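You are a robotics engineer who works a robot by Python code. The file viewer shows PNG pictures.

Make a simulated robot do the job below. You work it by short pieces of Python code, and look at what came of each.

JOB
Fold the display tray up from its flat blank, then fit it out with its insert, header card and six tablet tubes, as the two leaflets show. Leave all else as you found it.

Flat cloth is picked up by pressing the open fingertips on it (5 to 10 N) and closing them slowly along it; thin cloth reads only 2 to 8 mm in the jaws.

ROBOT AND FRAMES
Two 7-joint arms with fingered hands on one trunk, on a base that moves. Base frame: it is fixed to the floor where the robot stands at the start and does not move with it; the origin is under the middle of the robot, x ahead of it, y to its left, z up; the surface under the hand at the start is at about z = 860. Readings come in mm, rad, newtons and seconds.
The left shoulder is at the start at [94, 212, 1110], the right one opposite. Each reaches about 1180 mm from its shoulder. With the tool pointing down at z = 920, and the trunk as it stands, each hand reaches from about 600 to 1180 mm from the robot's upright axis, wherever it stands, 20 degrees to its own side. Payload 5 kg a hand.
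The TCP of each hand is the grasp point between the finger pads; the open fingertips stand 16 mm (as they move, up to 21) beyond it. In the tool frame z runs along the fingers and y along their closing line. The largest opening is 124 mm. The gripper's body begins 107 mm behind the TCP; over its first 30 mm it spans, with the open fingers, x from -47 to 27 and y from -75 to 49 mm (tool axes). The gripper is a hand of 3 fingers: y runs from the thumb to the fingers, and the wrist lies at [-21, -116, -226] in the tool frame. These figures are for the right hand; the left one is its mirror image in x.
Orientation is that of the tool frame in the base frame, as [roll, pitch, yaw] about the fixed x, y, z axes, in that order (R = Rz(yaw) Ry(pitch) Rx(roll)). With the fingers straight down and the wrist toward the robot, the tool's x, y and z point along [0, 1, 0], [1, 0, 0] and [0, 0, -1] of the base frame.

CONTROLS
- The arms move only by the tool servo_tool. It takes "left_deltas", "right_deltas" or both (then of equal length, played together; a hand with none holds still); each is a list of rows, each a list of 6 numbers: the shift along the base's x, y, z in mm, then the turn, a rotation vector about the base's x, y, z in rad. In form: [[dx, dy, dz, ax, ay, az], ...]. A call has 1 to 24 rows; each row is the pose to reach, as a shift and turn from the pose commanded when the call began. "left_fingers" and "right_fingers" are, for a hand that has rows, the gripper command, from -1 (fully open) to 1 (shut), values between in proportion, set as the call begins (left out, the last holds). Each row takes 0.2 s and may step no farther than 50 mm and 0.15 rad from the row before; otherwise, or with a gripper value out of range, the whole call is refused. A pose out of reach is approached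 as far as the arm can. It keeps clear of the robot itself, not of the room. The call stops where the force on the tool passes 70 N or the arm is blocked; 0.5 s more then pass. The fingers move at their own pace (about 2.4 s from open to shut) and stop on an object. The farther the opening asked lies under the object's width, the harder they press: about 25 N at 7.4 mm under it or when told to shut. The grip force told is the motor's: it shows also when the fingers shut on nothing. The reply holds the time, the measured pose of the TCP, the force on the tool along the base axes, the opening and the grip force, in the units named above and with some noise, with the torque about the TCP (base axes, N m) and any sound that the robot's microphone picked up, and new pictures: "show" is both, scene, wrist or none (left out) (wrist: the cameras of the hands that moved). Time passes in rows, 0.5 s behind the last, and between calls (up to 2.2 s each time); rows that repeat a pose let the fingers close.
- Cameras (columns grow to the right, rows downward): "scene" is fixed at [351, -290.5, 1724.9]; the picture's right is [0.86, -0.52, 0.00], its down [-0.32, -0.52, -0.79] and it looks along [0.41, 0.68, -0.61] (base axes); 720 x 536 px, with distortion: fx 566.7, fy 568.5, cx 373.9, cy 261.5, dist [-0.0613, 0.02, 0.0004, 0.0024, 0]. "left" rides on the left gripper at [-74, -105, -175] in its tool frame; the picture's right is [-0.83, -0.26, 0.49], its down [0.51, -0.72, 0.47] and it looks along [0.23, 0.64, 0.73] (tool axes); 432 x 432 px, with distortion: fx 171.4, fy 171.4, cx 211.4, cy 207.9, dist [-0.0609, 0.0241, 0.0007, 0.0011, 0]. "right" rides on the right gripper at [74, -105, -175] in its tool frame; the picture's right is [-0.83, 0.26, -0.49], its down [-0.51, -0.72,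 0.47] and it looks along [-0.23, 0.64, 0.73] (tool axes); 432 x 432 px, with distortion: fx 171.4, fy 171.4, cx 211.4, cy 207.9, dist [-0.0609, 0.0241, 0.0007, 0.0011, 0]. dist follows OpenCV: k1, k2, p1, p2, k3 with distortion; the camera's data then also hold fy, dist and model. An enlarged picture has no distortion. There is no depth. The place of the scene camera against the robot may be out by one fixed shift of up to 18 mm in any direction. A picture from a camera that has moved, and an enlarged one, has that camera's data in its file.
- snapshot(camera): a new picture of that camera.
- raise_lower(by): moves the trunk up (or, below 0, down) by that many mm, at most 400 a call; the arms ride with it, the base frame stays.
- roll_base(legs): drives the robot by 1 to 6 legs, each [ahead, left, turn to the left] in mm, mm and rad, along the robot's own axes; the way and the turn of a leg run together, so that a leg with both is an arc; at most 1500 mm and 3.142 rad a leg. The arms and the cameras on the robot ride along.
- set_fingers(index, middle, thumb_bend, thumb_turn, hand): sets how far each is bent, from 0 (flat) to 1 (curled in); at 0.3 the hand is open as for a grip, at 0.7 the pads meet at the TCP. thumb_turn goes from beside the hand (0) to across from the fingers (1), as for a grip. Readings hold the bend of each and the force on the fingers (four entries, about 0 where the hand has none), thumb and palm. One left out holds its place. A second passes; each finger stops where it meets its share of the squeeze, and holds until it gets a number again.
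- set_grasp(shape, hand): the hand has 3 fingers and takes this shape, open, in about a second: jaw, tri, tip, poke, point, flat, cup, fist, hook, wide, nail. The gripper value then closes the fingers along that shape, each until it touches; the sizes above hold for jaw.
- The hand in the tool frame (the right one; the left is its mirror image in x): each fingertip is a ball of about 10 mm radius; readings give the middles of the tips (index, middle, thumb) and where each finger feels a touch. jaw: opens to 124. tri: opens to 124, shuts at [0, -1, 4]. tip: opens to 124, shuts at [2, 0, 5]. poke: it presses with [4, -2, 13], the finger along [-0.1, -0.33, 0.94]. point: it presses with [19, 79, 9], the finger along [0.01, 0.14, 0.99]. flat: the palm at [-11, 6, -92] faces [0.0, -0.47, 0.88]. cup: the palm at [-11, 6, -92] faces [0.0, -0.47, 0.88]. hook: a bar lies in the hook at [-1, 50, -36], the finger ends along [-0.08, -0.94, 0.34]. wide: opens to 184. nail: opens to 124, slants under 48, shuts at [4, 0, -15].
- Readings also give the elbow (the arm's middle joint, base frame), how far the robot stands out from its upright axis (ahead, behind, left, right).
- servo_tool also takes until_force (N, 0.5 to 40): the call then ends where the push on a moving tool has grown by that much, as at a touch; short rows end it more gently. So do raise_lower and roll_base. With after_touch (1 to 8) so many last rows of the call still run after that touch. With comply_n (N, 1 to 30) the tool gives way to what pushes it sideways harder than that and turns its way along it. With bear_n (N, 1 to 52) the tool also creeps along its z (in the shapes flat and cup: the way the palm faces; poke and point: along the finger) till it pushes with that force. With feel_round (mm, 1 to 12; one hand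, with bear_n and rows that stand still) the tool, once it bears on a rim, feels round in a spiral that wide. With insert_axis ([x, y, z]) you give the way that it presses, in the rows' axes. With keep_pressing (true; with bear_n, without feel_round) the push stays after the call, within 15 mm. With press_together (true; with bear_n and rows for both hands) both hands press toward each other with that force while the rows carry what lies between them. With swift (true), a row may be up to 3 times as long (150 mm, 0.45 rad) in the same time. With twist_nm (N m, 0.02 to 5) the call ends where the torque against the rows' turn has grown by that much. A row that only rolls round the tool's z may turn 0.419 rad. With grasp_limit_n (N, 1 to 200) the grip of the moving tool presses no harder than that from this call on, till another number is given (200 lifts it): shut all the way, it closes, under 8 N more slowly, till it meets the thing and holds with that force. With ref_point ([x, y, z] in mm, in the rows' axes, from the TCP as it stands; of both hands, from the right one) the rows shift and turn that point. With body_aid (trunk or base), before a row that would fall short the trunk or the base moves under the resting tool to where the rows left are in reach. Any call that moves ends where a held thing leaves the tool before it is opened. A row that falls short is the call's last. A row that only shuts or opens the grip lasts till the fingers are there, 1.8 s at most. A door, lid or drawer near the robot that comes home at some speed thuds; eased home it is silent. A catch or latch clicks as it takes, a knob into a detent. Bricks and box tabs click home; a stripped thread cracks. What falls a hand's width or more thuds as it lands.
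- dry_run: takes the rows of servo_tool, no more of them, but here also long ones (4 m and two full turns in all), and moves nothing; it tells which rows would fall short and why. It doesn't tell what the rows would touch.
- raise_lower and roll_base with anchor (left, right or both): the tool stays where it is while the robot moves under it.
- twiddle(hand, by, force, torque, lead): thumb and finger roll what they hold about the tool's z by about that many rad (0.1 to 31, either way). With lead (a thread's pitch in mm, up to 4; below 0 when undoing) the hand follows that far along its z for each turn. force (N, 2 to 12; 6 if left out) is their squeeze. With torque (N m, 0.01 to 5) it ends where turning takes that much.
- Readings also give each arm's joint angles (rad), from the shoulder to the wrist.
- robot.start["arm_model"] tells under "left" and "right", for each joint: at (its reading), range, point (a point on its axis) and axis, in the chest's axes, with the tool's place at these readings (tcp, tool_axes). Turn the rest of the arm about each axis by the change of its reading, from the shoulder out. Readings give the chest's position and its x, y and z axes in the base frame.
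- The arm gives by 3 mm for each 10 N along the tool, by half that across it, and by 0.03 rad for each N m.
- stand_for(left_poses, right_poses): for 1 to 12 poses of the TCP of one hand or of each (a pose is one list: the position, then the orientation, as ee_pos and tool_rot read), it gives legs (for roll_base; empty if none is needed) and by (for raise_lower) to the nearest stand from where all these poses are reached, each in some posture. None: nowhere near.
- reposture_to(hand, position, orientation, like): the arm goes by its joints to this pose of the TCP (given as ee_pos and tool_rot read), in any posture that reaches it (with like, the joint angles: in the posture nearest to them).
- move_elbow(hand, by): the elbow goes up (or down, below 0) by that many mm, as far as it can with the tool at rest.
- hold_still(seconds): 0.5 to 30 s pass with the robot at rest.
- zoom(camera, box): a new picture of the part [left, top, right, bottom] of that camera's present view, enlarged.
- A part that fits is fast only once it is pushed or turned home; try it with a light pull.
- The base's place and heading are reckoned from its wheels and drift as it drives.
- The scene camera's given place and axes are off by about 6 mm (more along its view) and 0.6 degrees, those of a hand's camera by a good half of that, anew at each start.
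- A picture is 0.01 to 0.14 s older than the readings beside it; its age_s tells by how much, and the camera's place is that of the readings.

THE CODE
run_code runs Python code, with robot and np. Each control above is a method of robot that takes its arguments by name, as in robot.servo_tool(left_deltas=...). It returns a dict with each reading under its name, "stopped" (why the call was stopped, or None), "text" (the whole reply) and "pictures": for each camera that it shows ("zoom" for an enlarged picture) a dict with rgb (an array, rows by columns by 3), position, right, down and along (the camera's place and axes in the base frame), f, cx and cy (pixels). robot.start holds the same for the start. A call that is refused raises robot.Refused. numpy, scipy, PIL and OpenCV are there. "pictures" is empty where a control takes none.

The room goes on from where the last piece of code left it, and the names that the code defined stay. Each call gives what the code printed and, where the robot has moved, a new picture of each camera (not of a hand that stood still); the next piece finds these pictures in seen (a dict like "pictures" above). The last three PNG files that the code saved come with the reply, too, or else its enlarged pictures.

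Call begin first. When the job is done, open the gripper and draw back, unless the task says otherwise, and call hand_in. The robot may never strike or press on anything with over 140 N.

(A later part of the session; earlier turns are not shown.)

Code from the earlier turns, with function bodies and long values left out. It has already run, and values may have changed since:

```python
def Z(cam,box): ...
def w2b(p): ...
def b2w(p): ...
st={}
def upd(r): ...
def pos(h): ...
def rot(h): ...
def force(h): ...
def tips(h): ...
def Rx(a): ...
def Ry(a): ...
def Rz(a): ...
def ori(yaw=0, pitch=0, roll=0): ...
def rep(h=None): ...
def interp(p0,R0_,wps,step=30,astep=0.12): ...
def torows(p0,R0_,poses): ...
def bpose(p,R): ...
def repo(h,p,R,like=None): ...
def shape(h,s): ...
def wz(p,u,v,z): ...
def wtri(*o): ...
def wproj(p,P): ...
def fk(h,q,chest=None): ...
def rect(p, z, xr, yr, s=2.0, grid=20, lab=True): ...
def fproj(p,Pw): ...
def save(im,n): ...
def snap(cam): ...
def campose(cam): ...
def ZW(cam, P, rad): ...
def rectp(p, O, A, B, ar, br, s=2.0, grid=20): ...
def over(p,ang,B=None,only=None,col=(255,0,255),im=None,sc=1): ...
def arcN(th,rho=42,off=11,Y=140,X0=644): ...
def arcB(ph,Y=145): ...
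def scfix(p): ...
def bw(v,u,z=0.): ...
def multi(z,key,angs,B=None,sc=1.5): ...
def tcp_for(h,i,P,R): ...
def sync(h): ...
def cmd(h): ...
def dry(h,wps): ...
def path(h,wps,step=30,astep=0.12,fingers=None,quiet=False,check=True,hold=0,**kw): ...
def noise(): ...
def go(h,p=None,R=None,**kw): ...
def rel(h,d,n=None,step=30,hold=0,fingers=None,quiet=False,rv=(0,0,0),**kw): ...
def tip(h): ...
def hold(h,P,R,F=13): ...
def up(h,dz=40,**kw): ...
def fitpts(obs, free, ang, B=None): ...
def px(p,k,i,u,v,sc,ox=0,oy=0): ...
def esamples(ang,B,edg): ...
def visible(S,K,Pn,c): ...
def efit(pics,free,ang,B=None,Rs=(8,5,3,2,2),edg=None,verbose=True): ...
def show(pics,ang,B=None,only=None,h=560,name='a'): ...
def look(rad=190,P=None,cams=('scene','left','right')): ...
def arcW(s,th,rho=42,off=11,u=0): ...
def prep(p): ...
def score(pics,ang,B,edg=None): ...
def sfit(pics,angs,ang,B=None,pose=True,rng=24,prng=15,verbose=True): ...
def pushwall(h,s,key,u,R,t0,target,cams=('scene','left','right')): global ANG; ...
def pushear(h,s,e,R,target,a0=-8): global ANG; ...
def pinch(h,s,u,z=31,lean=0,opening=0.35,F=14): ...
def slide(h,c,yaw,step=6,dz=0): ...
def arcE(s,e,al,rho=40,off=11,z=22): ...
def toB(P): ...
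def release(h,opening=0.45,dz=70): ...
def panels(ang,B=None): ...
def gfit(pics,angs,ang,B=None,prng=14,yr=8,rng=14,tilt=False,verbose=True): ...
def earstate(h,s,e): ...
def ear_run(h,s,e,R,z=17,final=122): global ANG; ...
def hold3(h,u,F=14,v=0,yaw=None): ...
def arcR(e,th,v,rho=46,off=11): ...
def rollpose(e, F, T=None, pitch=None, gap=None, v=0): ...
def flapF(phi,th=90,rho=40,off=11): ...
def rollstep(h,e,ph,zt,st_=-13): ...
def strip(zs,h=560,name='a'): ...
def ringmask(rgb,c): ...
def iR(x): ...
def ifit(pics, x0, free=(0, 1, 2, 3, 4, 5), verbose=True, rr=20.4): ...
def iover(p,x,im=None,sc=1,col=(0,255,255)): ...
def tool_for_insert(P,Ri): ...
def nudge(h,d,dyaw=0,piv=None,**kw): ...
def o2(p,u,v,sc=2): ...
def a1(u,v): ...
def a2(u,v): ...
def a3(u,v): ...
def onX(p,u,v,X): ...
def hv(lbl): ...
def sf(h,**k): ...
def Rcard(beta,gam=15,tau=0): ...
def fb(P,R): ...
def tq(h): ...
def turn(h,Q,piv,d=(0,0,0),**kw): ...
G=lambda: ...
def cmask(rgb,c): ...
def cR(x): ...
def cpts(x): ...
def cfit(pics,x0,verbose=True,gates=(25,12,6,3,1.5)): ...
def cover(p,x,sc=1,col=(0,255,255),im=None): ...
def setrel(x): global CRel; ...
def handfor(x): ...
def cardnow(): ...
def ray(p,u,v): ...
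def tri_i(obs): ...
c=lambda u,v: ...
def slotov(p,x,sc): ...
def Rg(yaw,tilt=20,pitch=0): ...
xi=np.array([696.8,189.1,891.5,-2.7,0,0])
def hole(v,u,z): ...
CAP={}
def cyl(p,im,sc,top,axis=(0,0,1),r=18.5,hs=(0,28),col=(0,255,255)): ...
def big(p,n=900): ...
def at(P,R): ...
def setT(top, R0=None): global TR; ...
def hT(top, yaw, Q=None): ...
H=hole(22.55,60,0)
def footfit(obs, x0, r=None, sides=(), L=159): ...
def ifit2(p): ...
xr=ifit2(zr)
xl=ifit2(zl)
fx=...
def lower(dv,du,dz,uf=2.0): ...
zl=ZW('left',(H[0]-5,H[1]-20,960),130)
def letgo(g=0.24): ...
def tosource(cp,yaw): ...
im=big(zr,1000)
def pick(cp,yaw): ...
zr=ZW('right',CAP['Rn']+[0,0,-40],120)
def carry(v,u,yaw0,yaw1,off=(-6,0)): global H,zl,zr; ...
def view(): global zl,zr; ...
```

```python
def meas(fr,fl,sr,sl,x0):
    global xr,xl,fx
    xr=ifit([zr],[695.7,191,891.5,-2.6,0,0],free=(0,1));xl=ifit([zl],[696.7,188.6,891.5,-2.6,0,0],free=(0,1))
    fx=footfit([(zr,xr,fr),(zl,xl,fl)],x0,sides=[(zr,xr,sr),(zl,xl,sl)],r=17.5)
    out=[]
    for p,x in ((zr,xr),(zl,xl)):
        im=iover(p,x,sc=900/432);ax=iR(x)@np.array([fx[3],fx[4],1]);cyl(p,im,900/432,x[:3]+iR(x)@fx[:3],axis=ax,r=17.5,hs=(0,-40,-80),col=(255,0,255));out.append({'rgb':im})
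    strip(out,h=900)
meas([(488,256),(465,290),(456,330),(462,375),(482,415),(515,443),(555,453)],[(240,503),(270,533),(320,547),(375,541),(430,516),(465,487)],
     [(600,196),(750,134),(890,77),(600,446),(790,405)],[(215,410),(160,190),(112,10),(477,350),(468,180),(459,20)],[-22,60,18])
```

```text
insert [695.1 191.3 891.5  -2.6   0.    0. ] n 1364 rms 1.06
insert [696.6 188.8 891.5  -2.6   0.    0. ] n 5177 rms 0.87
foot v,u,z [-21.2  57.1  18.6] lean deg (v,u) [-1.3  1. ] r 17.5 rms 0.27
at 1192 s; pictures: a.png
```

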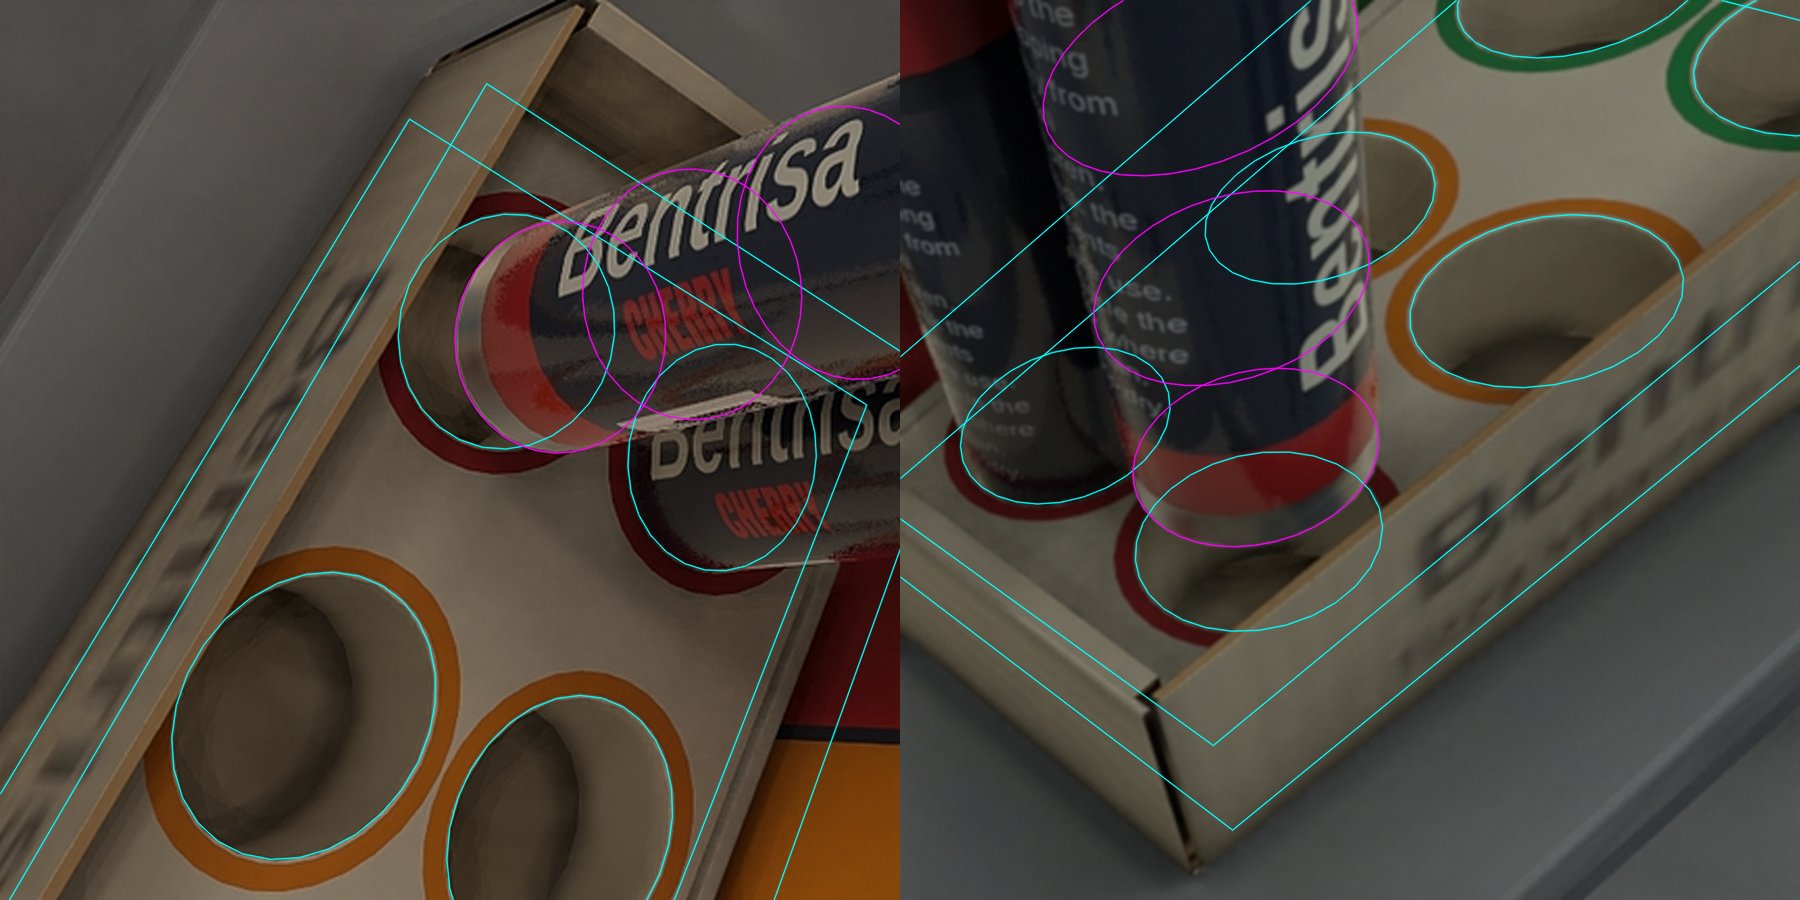

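```python
from scipy.spatial.transform import Rotation as Ro
def correct(v,u):
    R=iR(xi);ax=R@np.array([fx[3],fx[4],1]);ax/=np.linalg.norm(ax);Q=Ro.from_rotvec(np.cross(ax,[0,0,1])*0.8).as_matrix()
    foot=xi[:3]+R@fx[:3];d=R@np.array([v-fx[0],u-fx[1],0]);p,Q0=cmd('right')
    path('right',[(foot+Q@(p-foot)+d,Q@Q0)],step=2,astep=0.01,hold=1,quiet=True)
def insert(v,u):
    correct(v,u);lower(0,0,fx[2]+35)
    global zr,zl
    zr=ZW('right',(H[0]-5,H[1]-20,940),110);zl=ZW('left',(H[0]-5,H[1]-20,960),130);strip([zr,zl],h=800)
insert(-22.55,60)
```

```text
went down 45.8 stopped
right pos [ 678.7  249.3 1011.3] z [0.25, -0.0, -0.97] y [0.05, 1.0, 0.01] F [0.  0.1 0.1] w 33.4 g 10.1 ff [9.8, 0.0, 0.0, 0.0, 9.4, 0.0]
at 1199 s; pictures: scene, right, a.png
```

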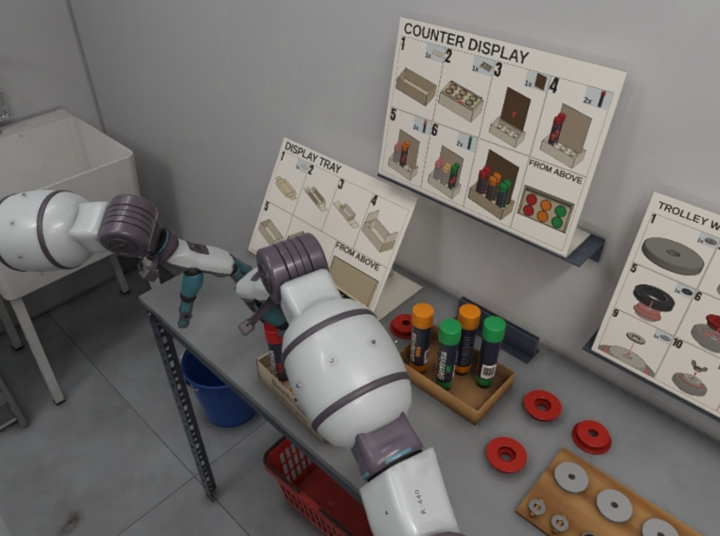

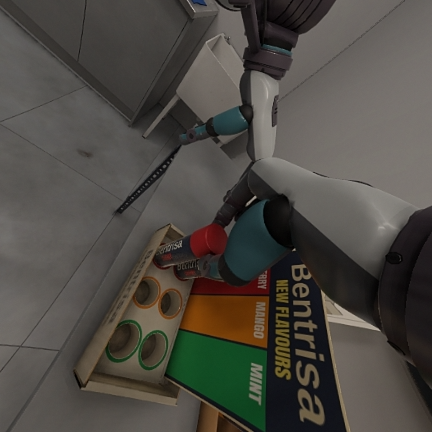

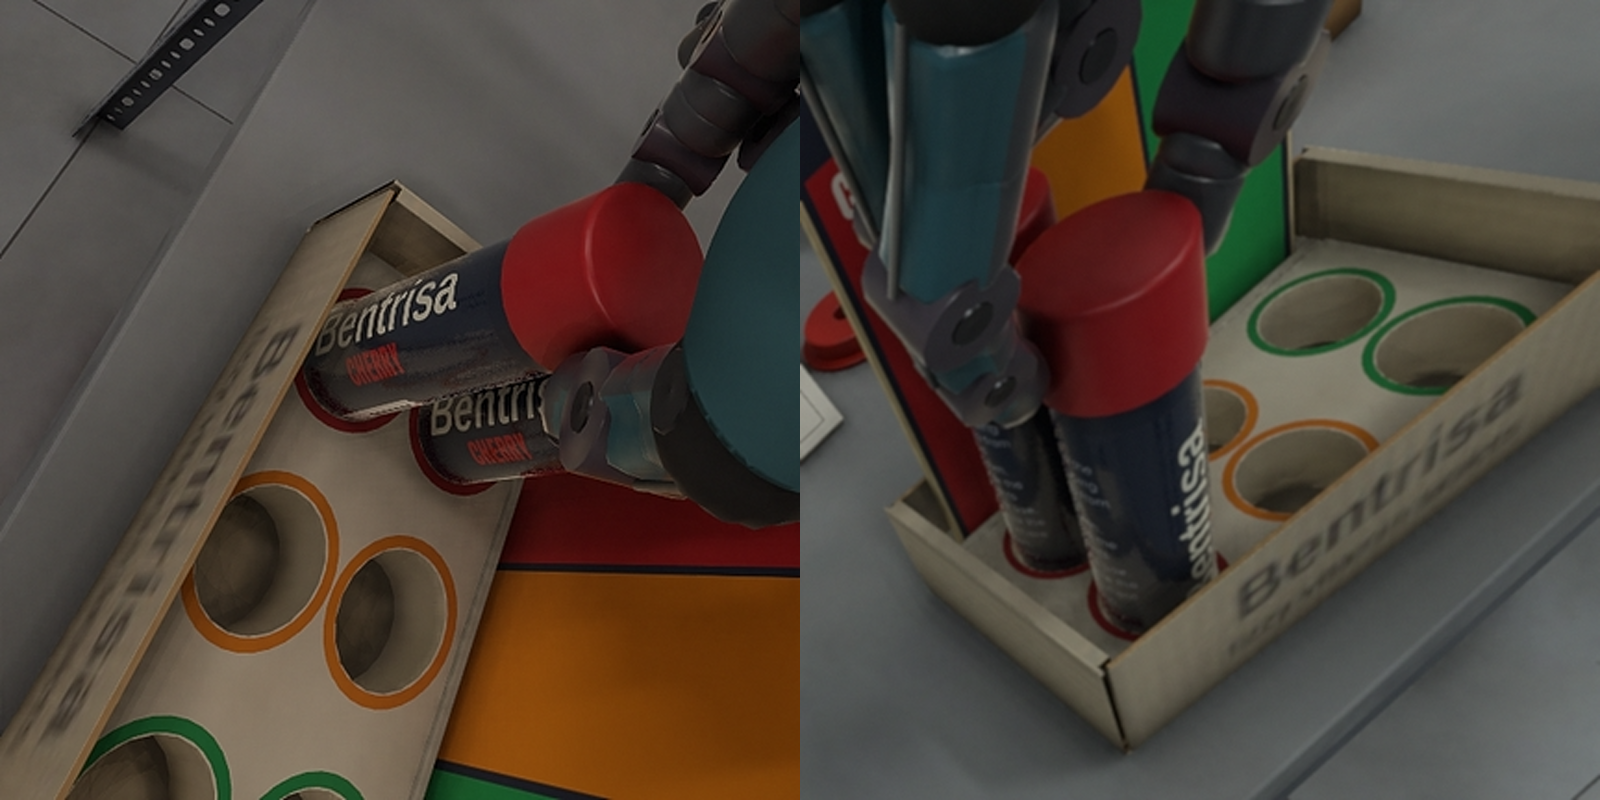

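```python
letgo()
TILT,PITCH,DEP=22,6,10.5
Rt=Rg(90,0,PITCH);print('index side height',np.round(Rt@np.array([0,27,0]),1))
if (Rt@np.array([0,27,0]))[2]<0: PITCH=-PITCH
def Rk(yaw): return ori(yaw)@Rx(PITCH)@Ry(-TILT)
print(np.round(Rk(90),2),PITCH)
def tosource(cp,yaw):
    p,R=cmd('right')
    path('right',[(np.r_[p[0]-10,p[1],1150],R),at((700,40,1165),Rk(70)),at((cp[0]-60,min(cp[1],20),1130),Rk(yaw)),at(np.array(cp)+[0,0,60],Rk(yaw)),at(np.array(cp)+[0,0,35],Rk(yaw))],step=25,astep=0.09,fingers=0.19)
    upd(robot.hold_still(seconds=0.5))
def capview(keys,ctr,rad=80):
    global zr
    zr=ZW('right',ctr,rad);im=big(zr,900)
    for k in keys: cyl(zr,im,900/432,np.r_[CAP[k][:2],1021],r=19.6,hs=(1,27))
    save(im,'a')
tosource(np.r_[CAP['On'][:2],1021],50)
capview(('On','Gn','Of','Gf'),(905,50,1015))
for nm,v,u,y in(('Ob',22.55,0,112),('Of',-22.55,0,122),('Gb',22.55,-60,112),('Gf',-22.55,-60,122)):
    print(nm,dry('right',[at((820,20,1195),Rk(70)),at((700,20,1195),Rk(95)),at(hole(v,u,1195),Rk(y)),at(hole(v,u,1010),Rk(y))]).split('\n')[0] if False else '')
    dry('right',[at((820,20,1195),Rk(70)),at((700,20,1195),Rk(95)),at(hole(v,u,1195),Rk(y)),at(hole(v,u,1010),Rk(y))])
    print(dry('right',[at((820,20,1195),Rk(70)),at((700,20,1195),Rk(95)),at(hole(v,u,1195),Rk(y)),at(hole(v,u,1010),Rk(y))]))
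```

```text
[[-0.1, 32.7, 5.0], [-12.9, -3.6, -57.1], [-0.7, -33.9, 2.9]] [0.0, 0.0, 0.1, 0.2, 0.0, 0.0]
index side height [ 0.  26.9 -2.8]
[[-0.9  0.   0.4]
 [ 0.   1.   0.1]
 [-0.4  0.1 -0.9]] -6
right pos [ 886.3   82.8 1058.7] z [0.35, -0.16, -0.92] y [0.64, 0.76, 0.11] F [0.3 0.3 0.1] w 49.8 g 0.0 ff [0.1, 0.0, 0.0, 0.0, 0.0, 0.1]
Ob 
every row is in reach
right fingertips at the last pose, as now bent (base frame): [[614.0, 412.0, 1012.0], [633.0, 370.0, 1070.0], [657.0, 357.0, 1006.0]]
Of 
every row is in reach
right fingertips at the last pose, as now bent (base frame): [[566.0, 397.0, 1012.0], [592.0, 359.0, 1070.0], [618.0, 350.0, 1006.0]]
Gb 
every row is in reach
right fingertips at the last pose, as now bent (base frame): [[629.0, 354.0, 1012.0], [648.0, 312.0, 1070.0], [672.0, 299.0, 1006.0]]
Gf 
every row is in reach
right fingertips at the last pose, as now bent (base frame): [[581.0, 339.0, 1012.0], [606.0, 301.0, 1070.0], [632.0, 292.0, 1006.0]]
at 1209 s; pictures: scene, right, a.png
```

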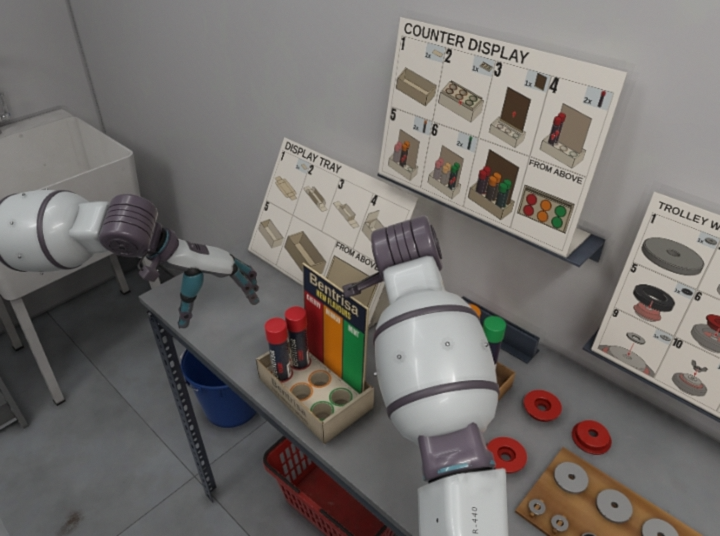

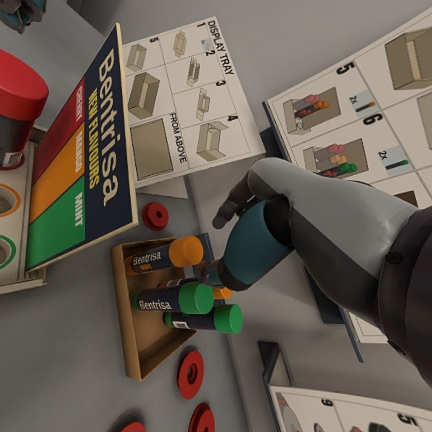

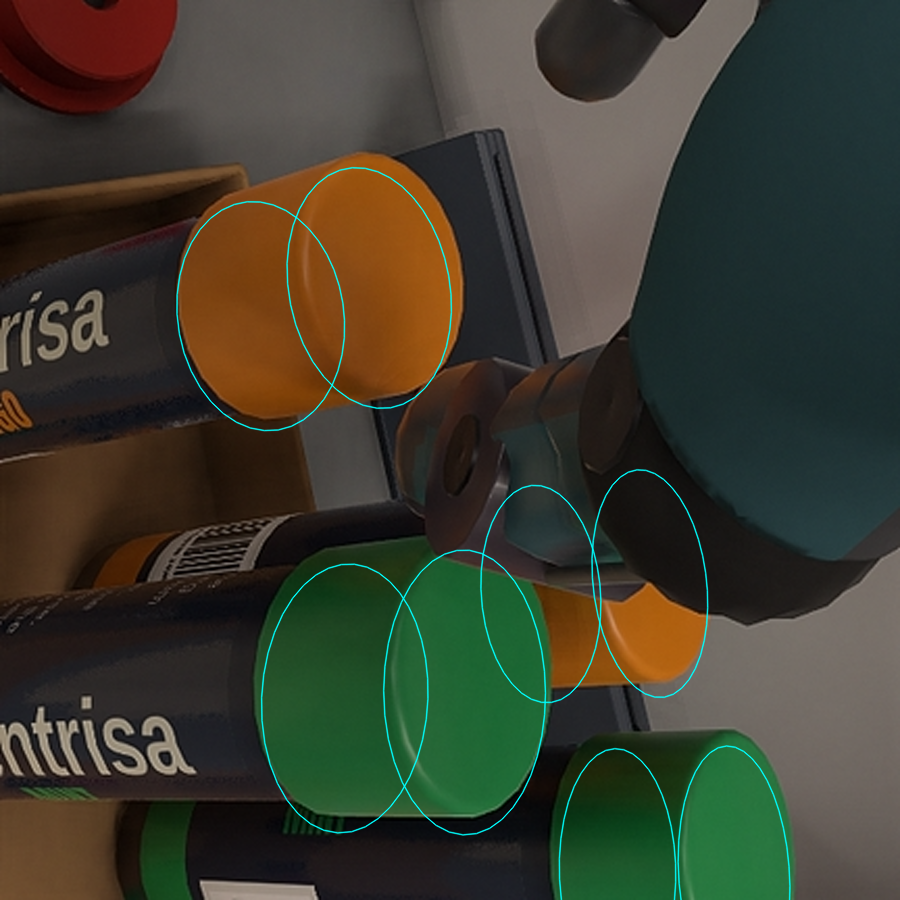

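```python
def pick(cp,yaw):
    Rp=Rk(yaw);cp=np.array(cp,float)
    p,_=at(cp+[0,0,-DEP],Rp);print('camera at',np.round(p+Rp@np.array([74,-105,-175.])))
    path('right',[at(cp+[0,0,25],Rp)],step=8,quiet=True,hold=1)
    path('right',[at(cp+[0,0,-DEP],Rp)],step=4,until_force=1.5,quiet=True)
    if st['stopped']: print('touched on the way down');rep('right');return False
    rel('right',(0,0,0),n=10,fingers=1.0,grasp_limit_n=10,quiet=True);print(st['right_fingertips'],st.get('right_touch'))
    upd(robot.hold_still(seconds=0.6));rep('right')
    if not 28<st['right_gripper_width']<39: print('odd width');return False
    rel('right',(0,0,20),n=5,quiet=True);upd(robot.hold_still(seconds=0.8));rep('right');print(st['right_fingertips'])
    p0,Q0=cmd('right');setT(p0+Q0@np.array([1.6,0,4.3])+[0,0,11]);return True
cp=np.array([888,82.5,1021.]);ok=pick(cp,54)
zr=ZW('right',cp+[0,0,-40],120);save(big(zr,800),'a')
```

```text
camera at [ 709.   67. 1137.]
[[0.7, 24.9, 5.0], [-12.7, -4.1, -70.9], [0.4, -29.7, 3.7]] [[1.5, 18.1, 5.0], None, [2.2, -21.2, 4.2]]
right pos [ 887.    83.6 1012.8] z [0.36, -0.14, -0.92] y [0.59, 0.8, 0.1] F [ 0.3 -0.6  0.3] w 34.3 g 10.2 ff [9.0, 0.0, 0.0, 0.0, 9.2, 0.1]
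right pos [ 886.2   84.4 1033.8] z [0.36, -0.14, -0.92] y [0.59, 0.8, 0.1] F [ 0.6  0.4 -2.3] w 34.2 g 10.4 ff [9.1, 0.0, 0.0, 0.1, 9.1, 0.1]
[[0.7, 24.9, 5.0], [-12.7, -4.1, -70.9], [0.4, -29.7, 3.7]]
at 1218 s; pictures: scene, right, a.png
```

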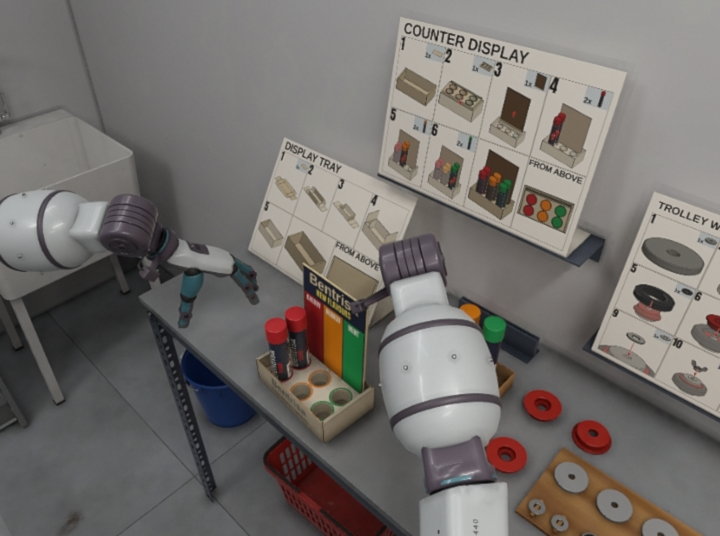

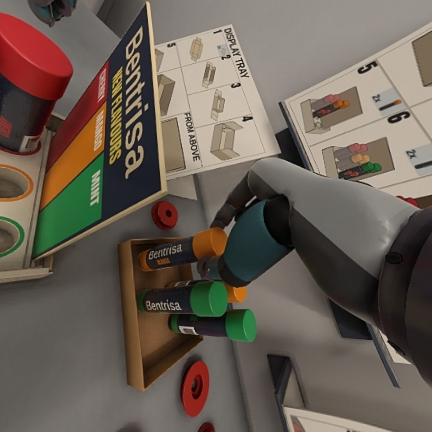

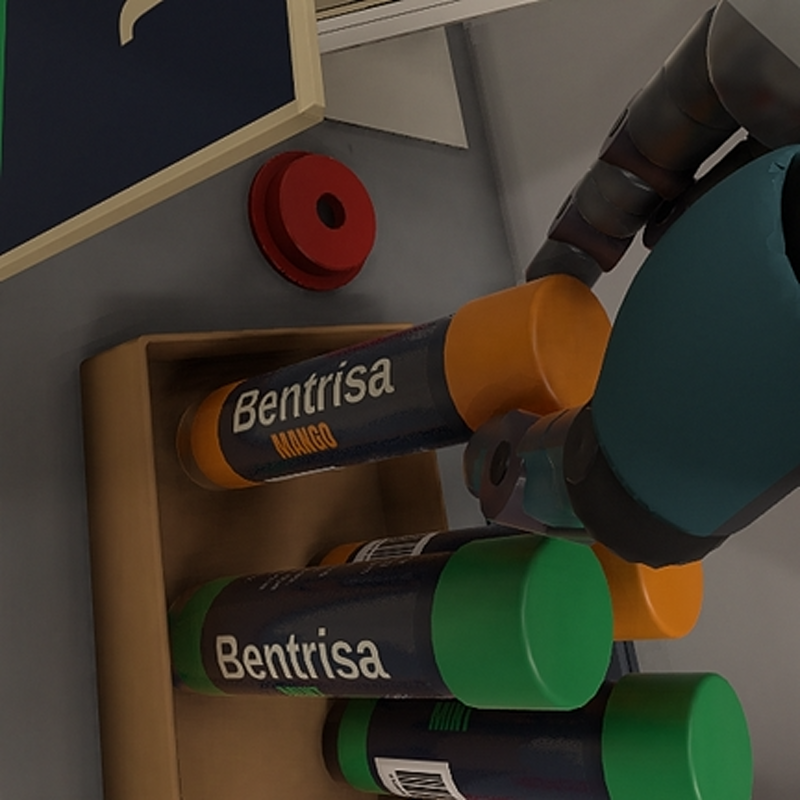

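```python
LV=((600,345,975),ori(8))
path('left',[((620,400,975),ori(0)),LV],step=25)
carry(22.55,0,54,112,off=(-3,-4))
```

```text
left pos [600.2 345.3 975.5] z [0.0, -0.01, -1.0] y [0.99, 0.13, 0.0] F [ 0.  -0.6 -1. ] w 121.4 g 0.1 ff [0.0, 0.0, 0.0, 0.1, 0.0, 0.0]
right pos [ 716.   188.2 1056.9] z [0.31, 0.23, -0.92] y [-0.37, 0.92, 0.11] F [-0.1  0.3 -2. ] w 33.0 g 9.8 ff [9.1, 0.0, 0.1, 0.1, 9.1, 0.0]
None [532.7, -141.2, 1070.5] [719.3 188.    0. ]
at 1231 s; pictures: scene, right, left, a.png
```

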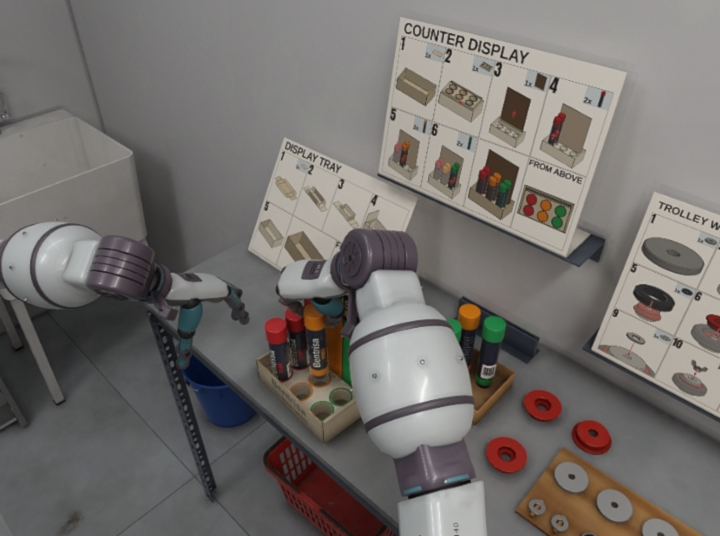

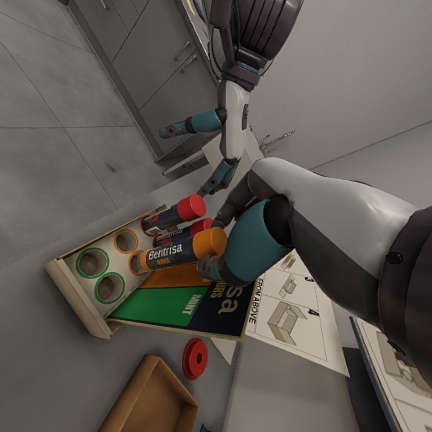

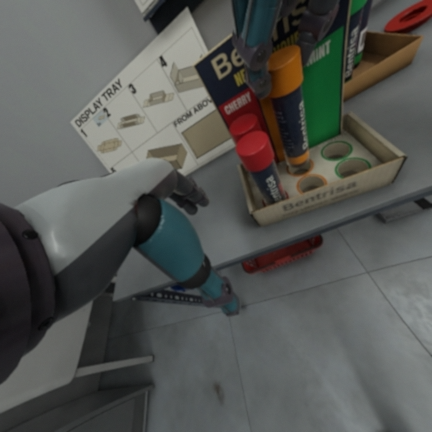

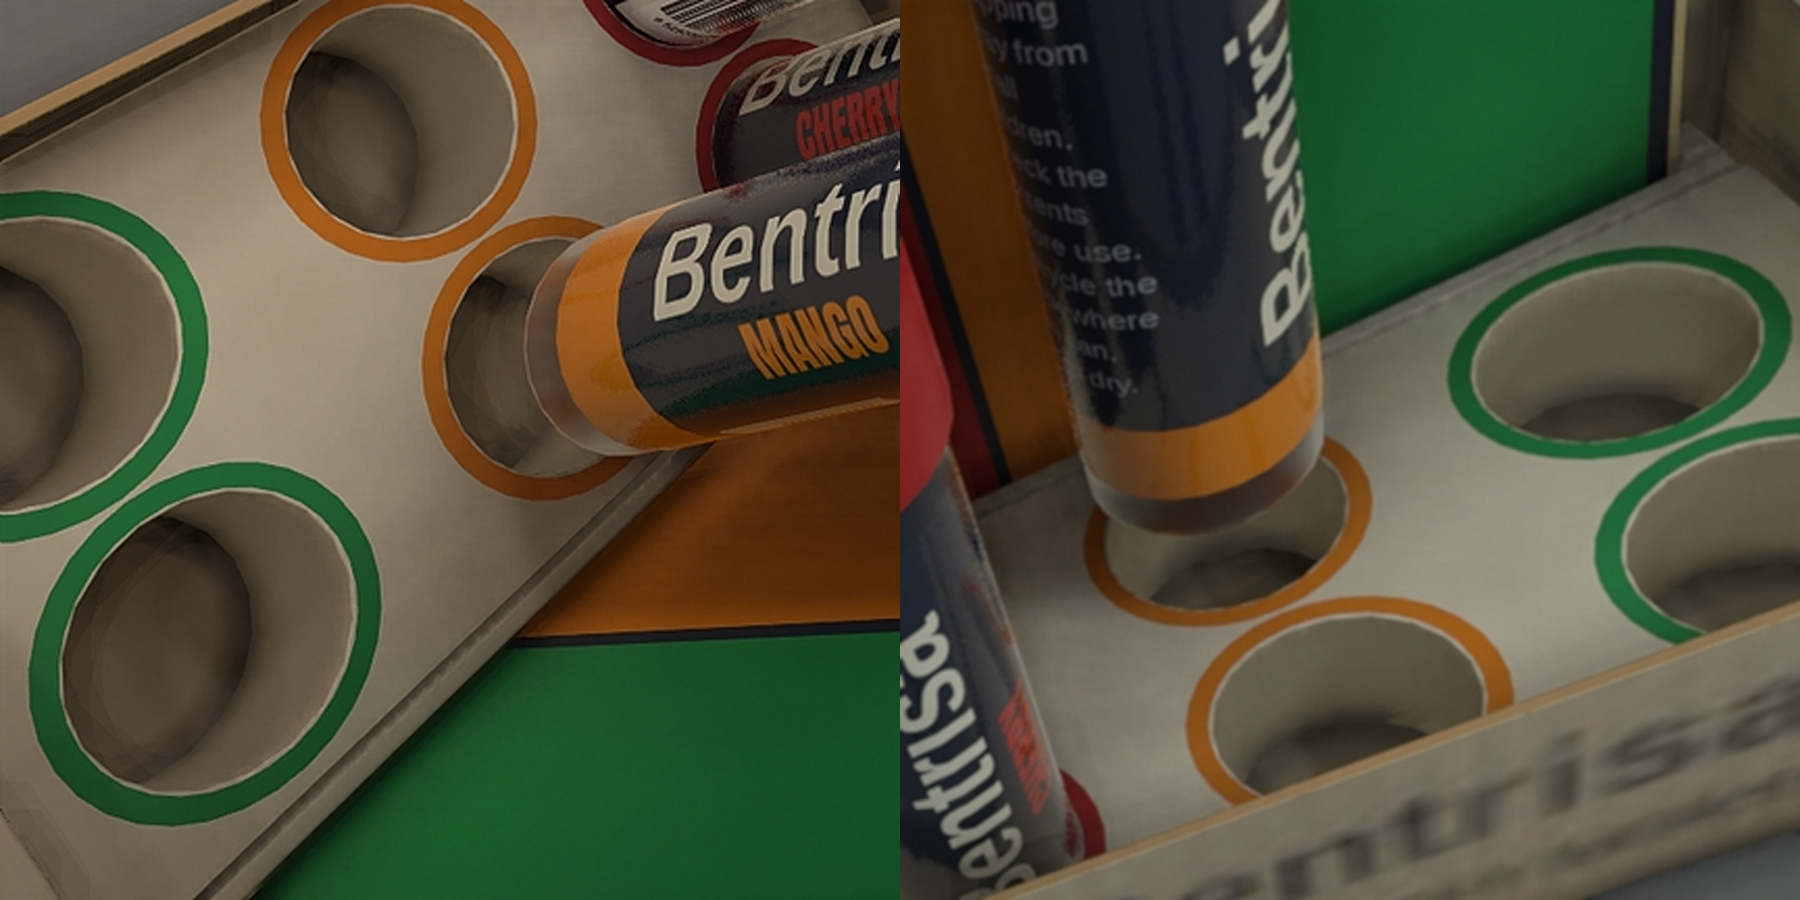

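```python
meas([(560,259),(535,295),(524,340),(529,385),(548,420),(580,447),(625,456)],[(196,495),(225,522),(272,534),(325,527),(375,503),(410,474)],
     [(680,200),(780,168),(890,134),(700,445),(800,425),(890,409)],[(170,400),(130,200),(78,10),(420,330),(405,160),(389,10)],[22,0,18])
```

```text
insert [693.4 192.2 891.5  -2.6   0.    0. ] n 2542 rms 1.03
insert [697.  189.1 891.5  -2.6   0.    0. ] n 1605 rms 0.98
foot v,u,z [23.8  0.8 17.6] lean deg (v,u) [ 0.  -0.5] r 17.5 rms 0.44
at 1231 s; pictures: a.png
```

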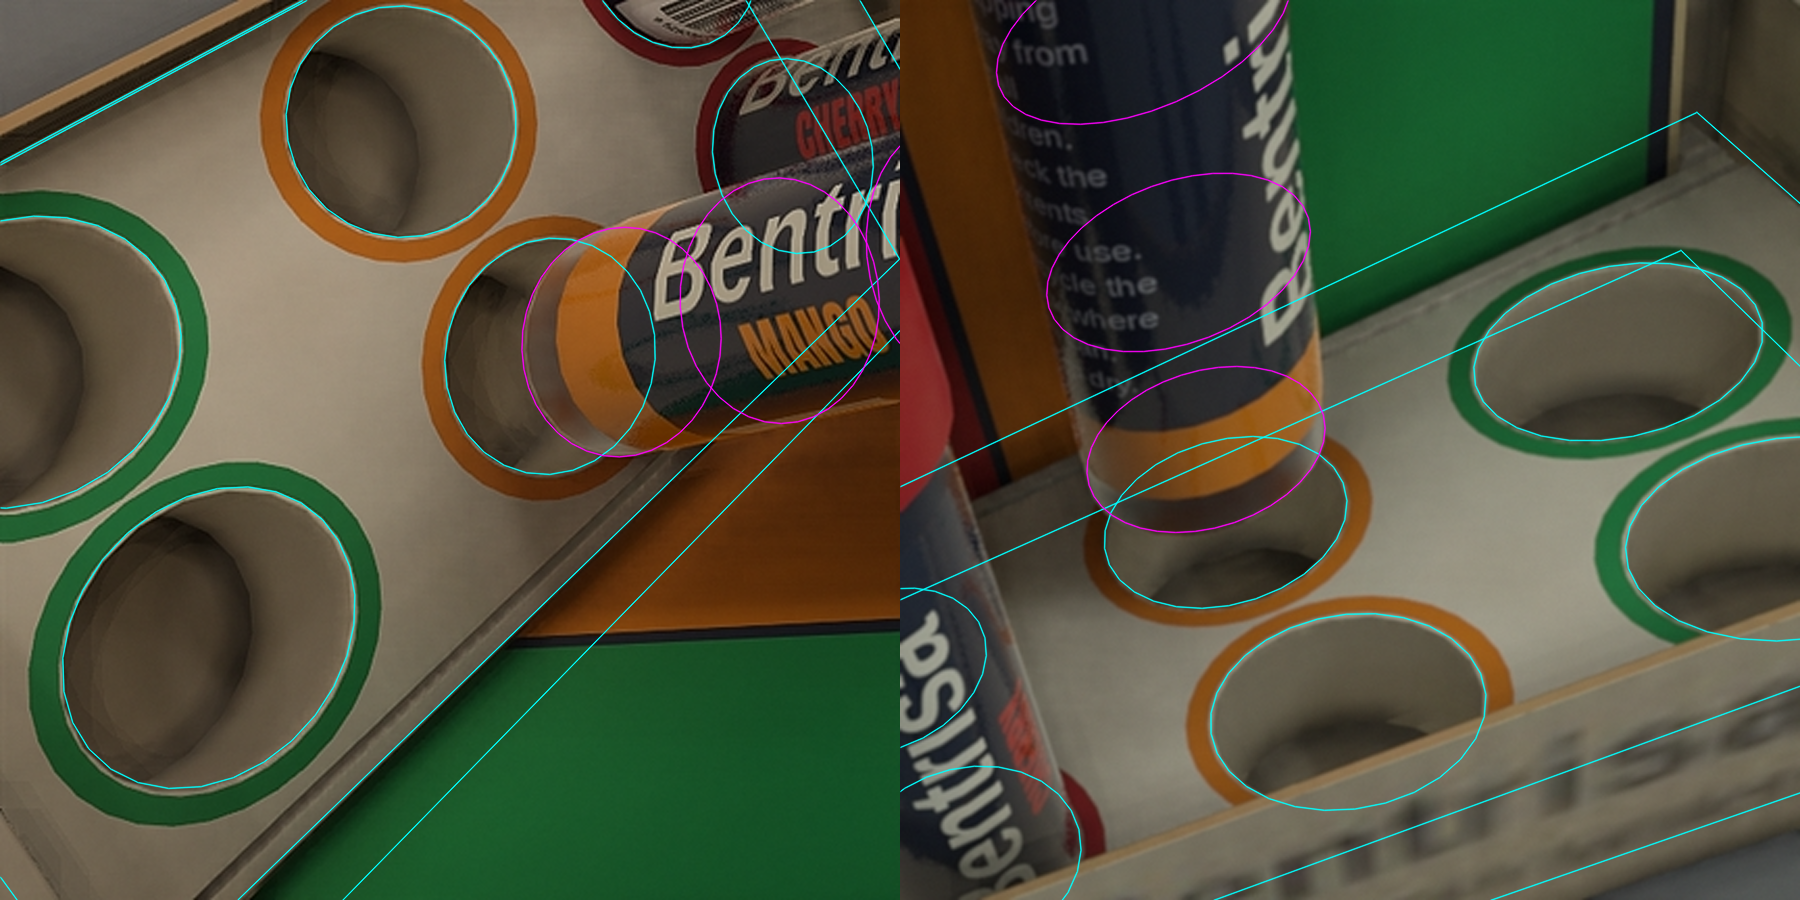

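```python
insert(22.55,0)
```

```text
went down 42.9 stopped
right pos [ 715.7  187.2 1012.4] z [0.31, 0.23, -0.92] y [-0.37, 0.92, 0.1] F [-0.3  0.3  0.3] w 33.1 g 9.8 ff [9.3, 0.0, 0.1, 0.0, 9.3, 0.1]
at 1237 s; pictures: scene, right, a.png
```

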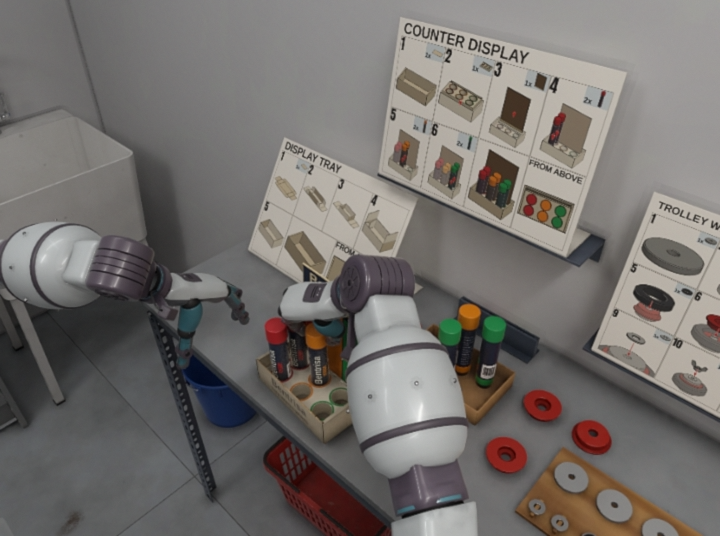

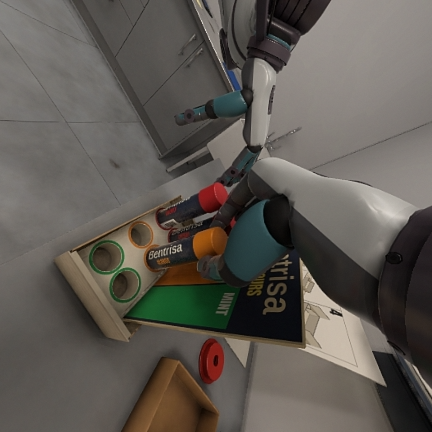

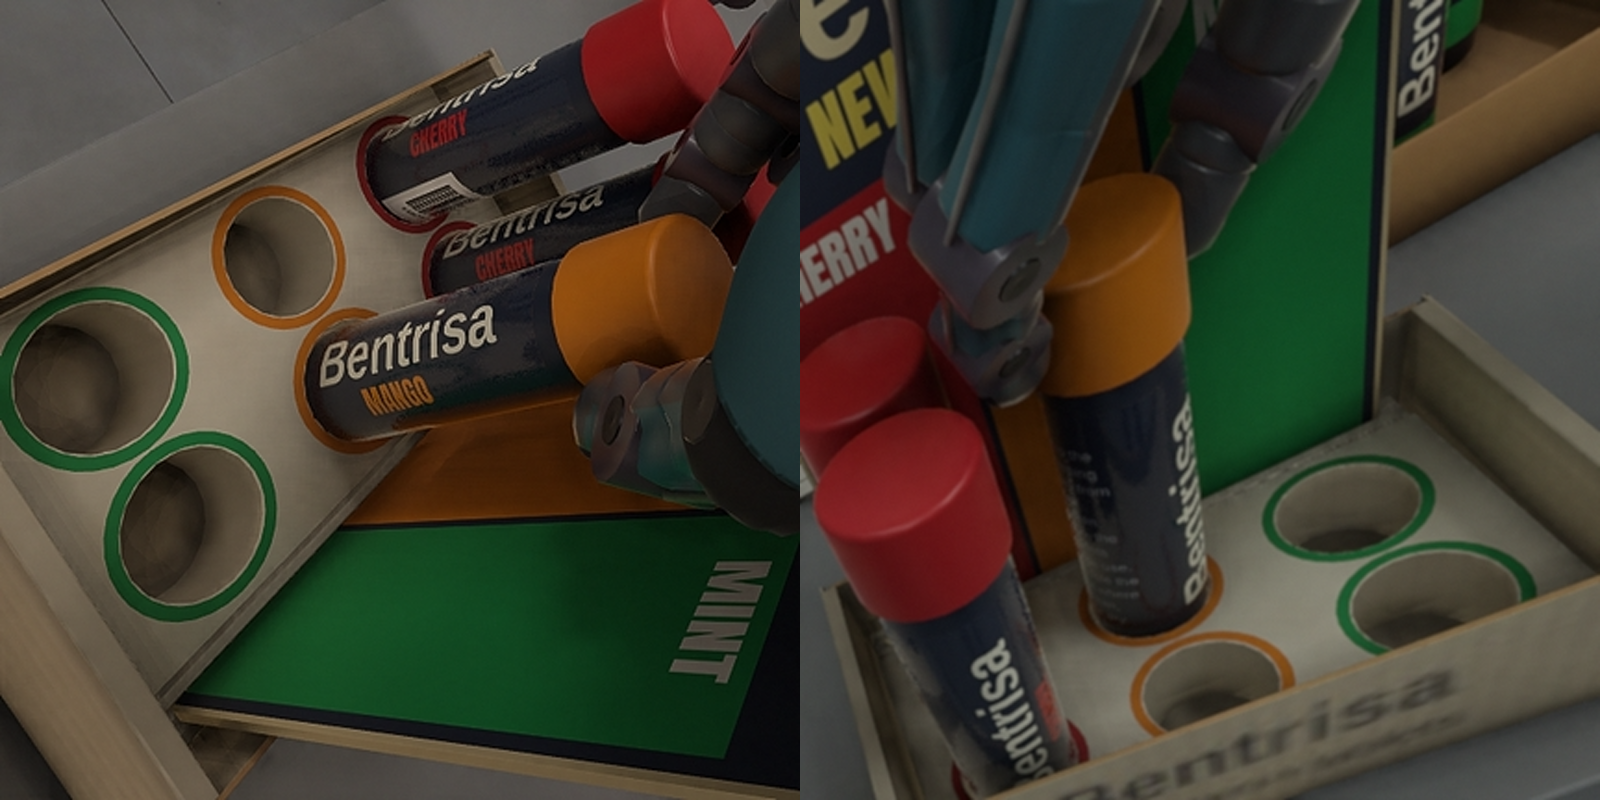

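```python
letgo(0.27)
tosource(np.r_[CAP['Of'][:2],1021],45)
capview(('Gn','Of','Gf'),(930,5,1015),75)
```

```text
[[1.0, 32.4, 5.5], [-11.3, -4.1, -57.5], [-0.8, -33.9, 4.0]] [0.0, 0.0, 0.0, 0.0, 0.0, 0.0]
right pos [ 944.3   16.  1058.7] z [0.33, -0.19, -0.92] y [0.71, 0.7, 0.11] F [-0.2 -0.7  0.4] w 46.4 g 0.0 ff [0.1, 0.0, 0.1, 0.0, 0.0, 0.1]
at 1248 s; pictures: scene, right, a.png
```

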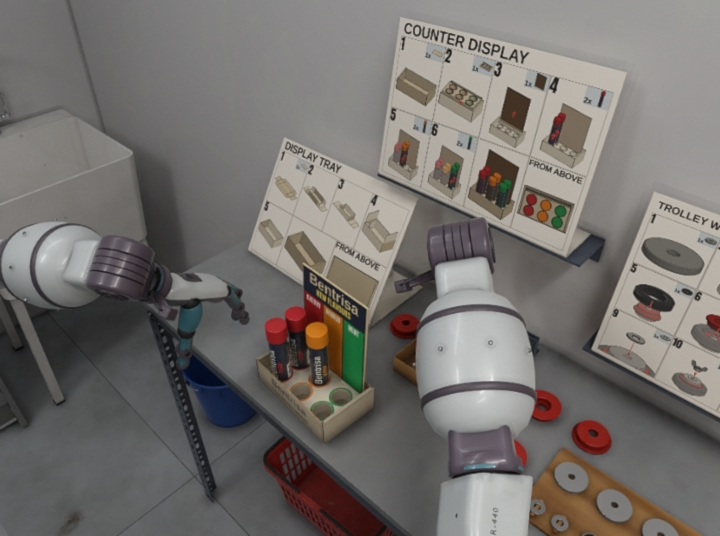

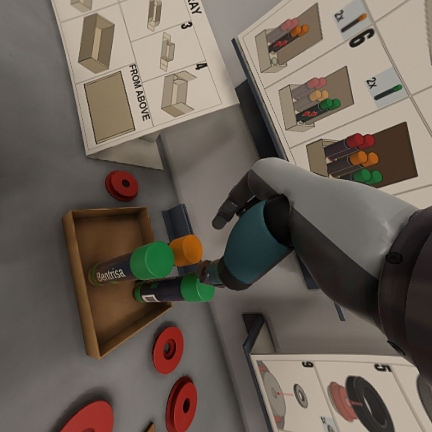

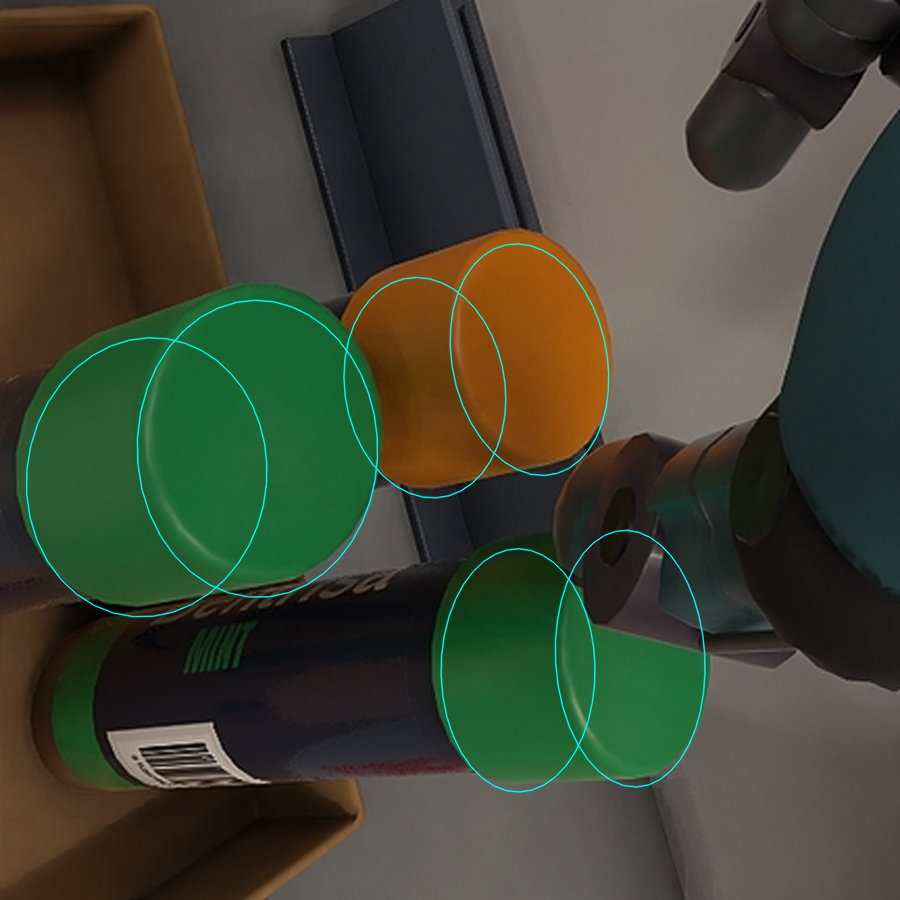

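```python
cp=np.array([946,16.8,1021.]);ok=pick(cp,47)
if ok: carry(-22.55,0,47,122,off=(-7,-3))
```

```text
camera at [ 766.   23. 1137.]
[[1.2, 24.8, 5.3], [-11.1, -4.0, -71.2], [-0.7, -30.2, 3.1]] [[1.9, 18.6, 4.2], None, [0.5, -21.5, 3.3]]
right pos [ 944.7   16.4 1014.3] z [0.34, -0.18, -0.92] y [0.68, 0.73, 0.1] F [ 0.8 -0.1  0.3] w 34.0 g 10.0 ff [9.3, 0.0, 0.1, 0.0, 9.3, 0.0]
right pos [ 944.5   17.5 1033.8] z [0.34, -0.18, -0.92] y [0.68, 0.73, 0.11] F [ 0.3  0.2 -2.1] w 33.7 g 9.9 ff [9.2, 0.1, 0.0, 0.0, 9.2, 0.1]
[[1.2, 24.8, 5.3], [-11.1, -4.0, -71.2], [-0.7, -30.2, 3.1]]
right pos [ 670.   189.6 1055.9] z [0.26, 0.28, -0.92] y [-0.52, 0.85, 0.11] F [-0.1  0.7 -0.1] w 31.9 g 10.2 ff [9.5, 0.0, 0.0, 0.0, 9.5, 0.0]
None [527.8, -140.4, 1055.8] [674.3 190.2   0. ]
at 1269 s; pictures: scene, right, a.png
```

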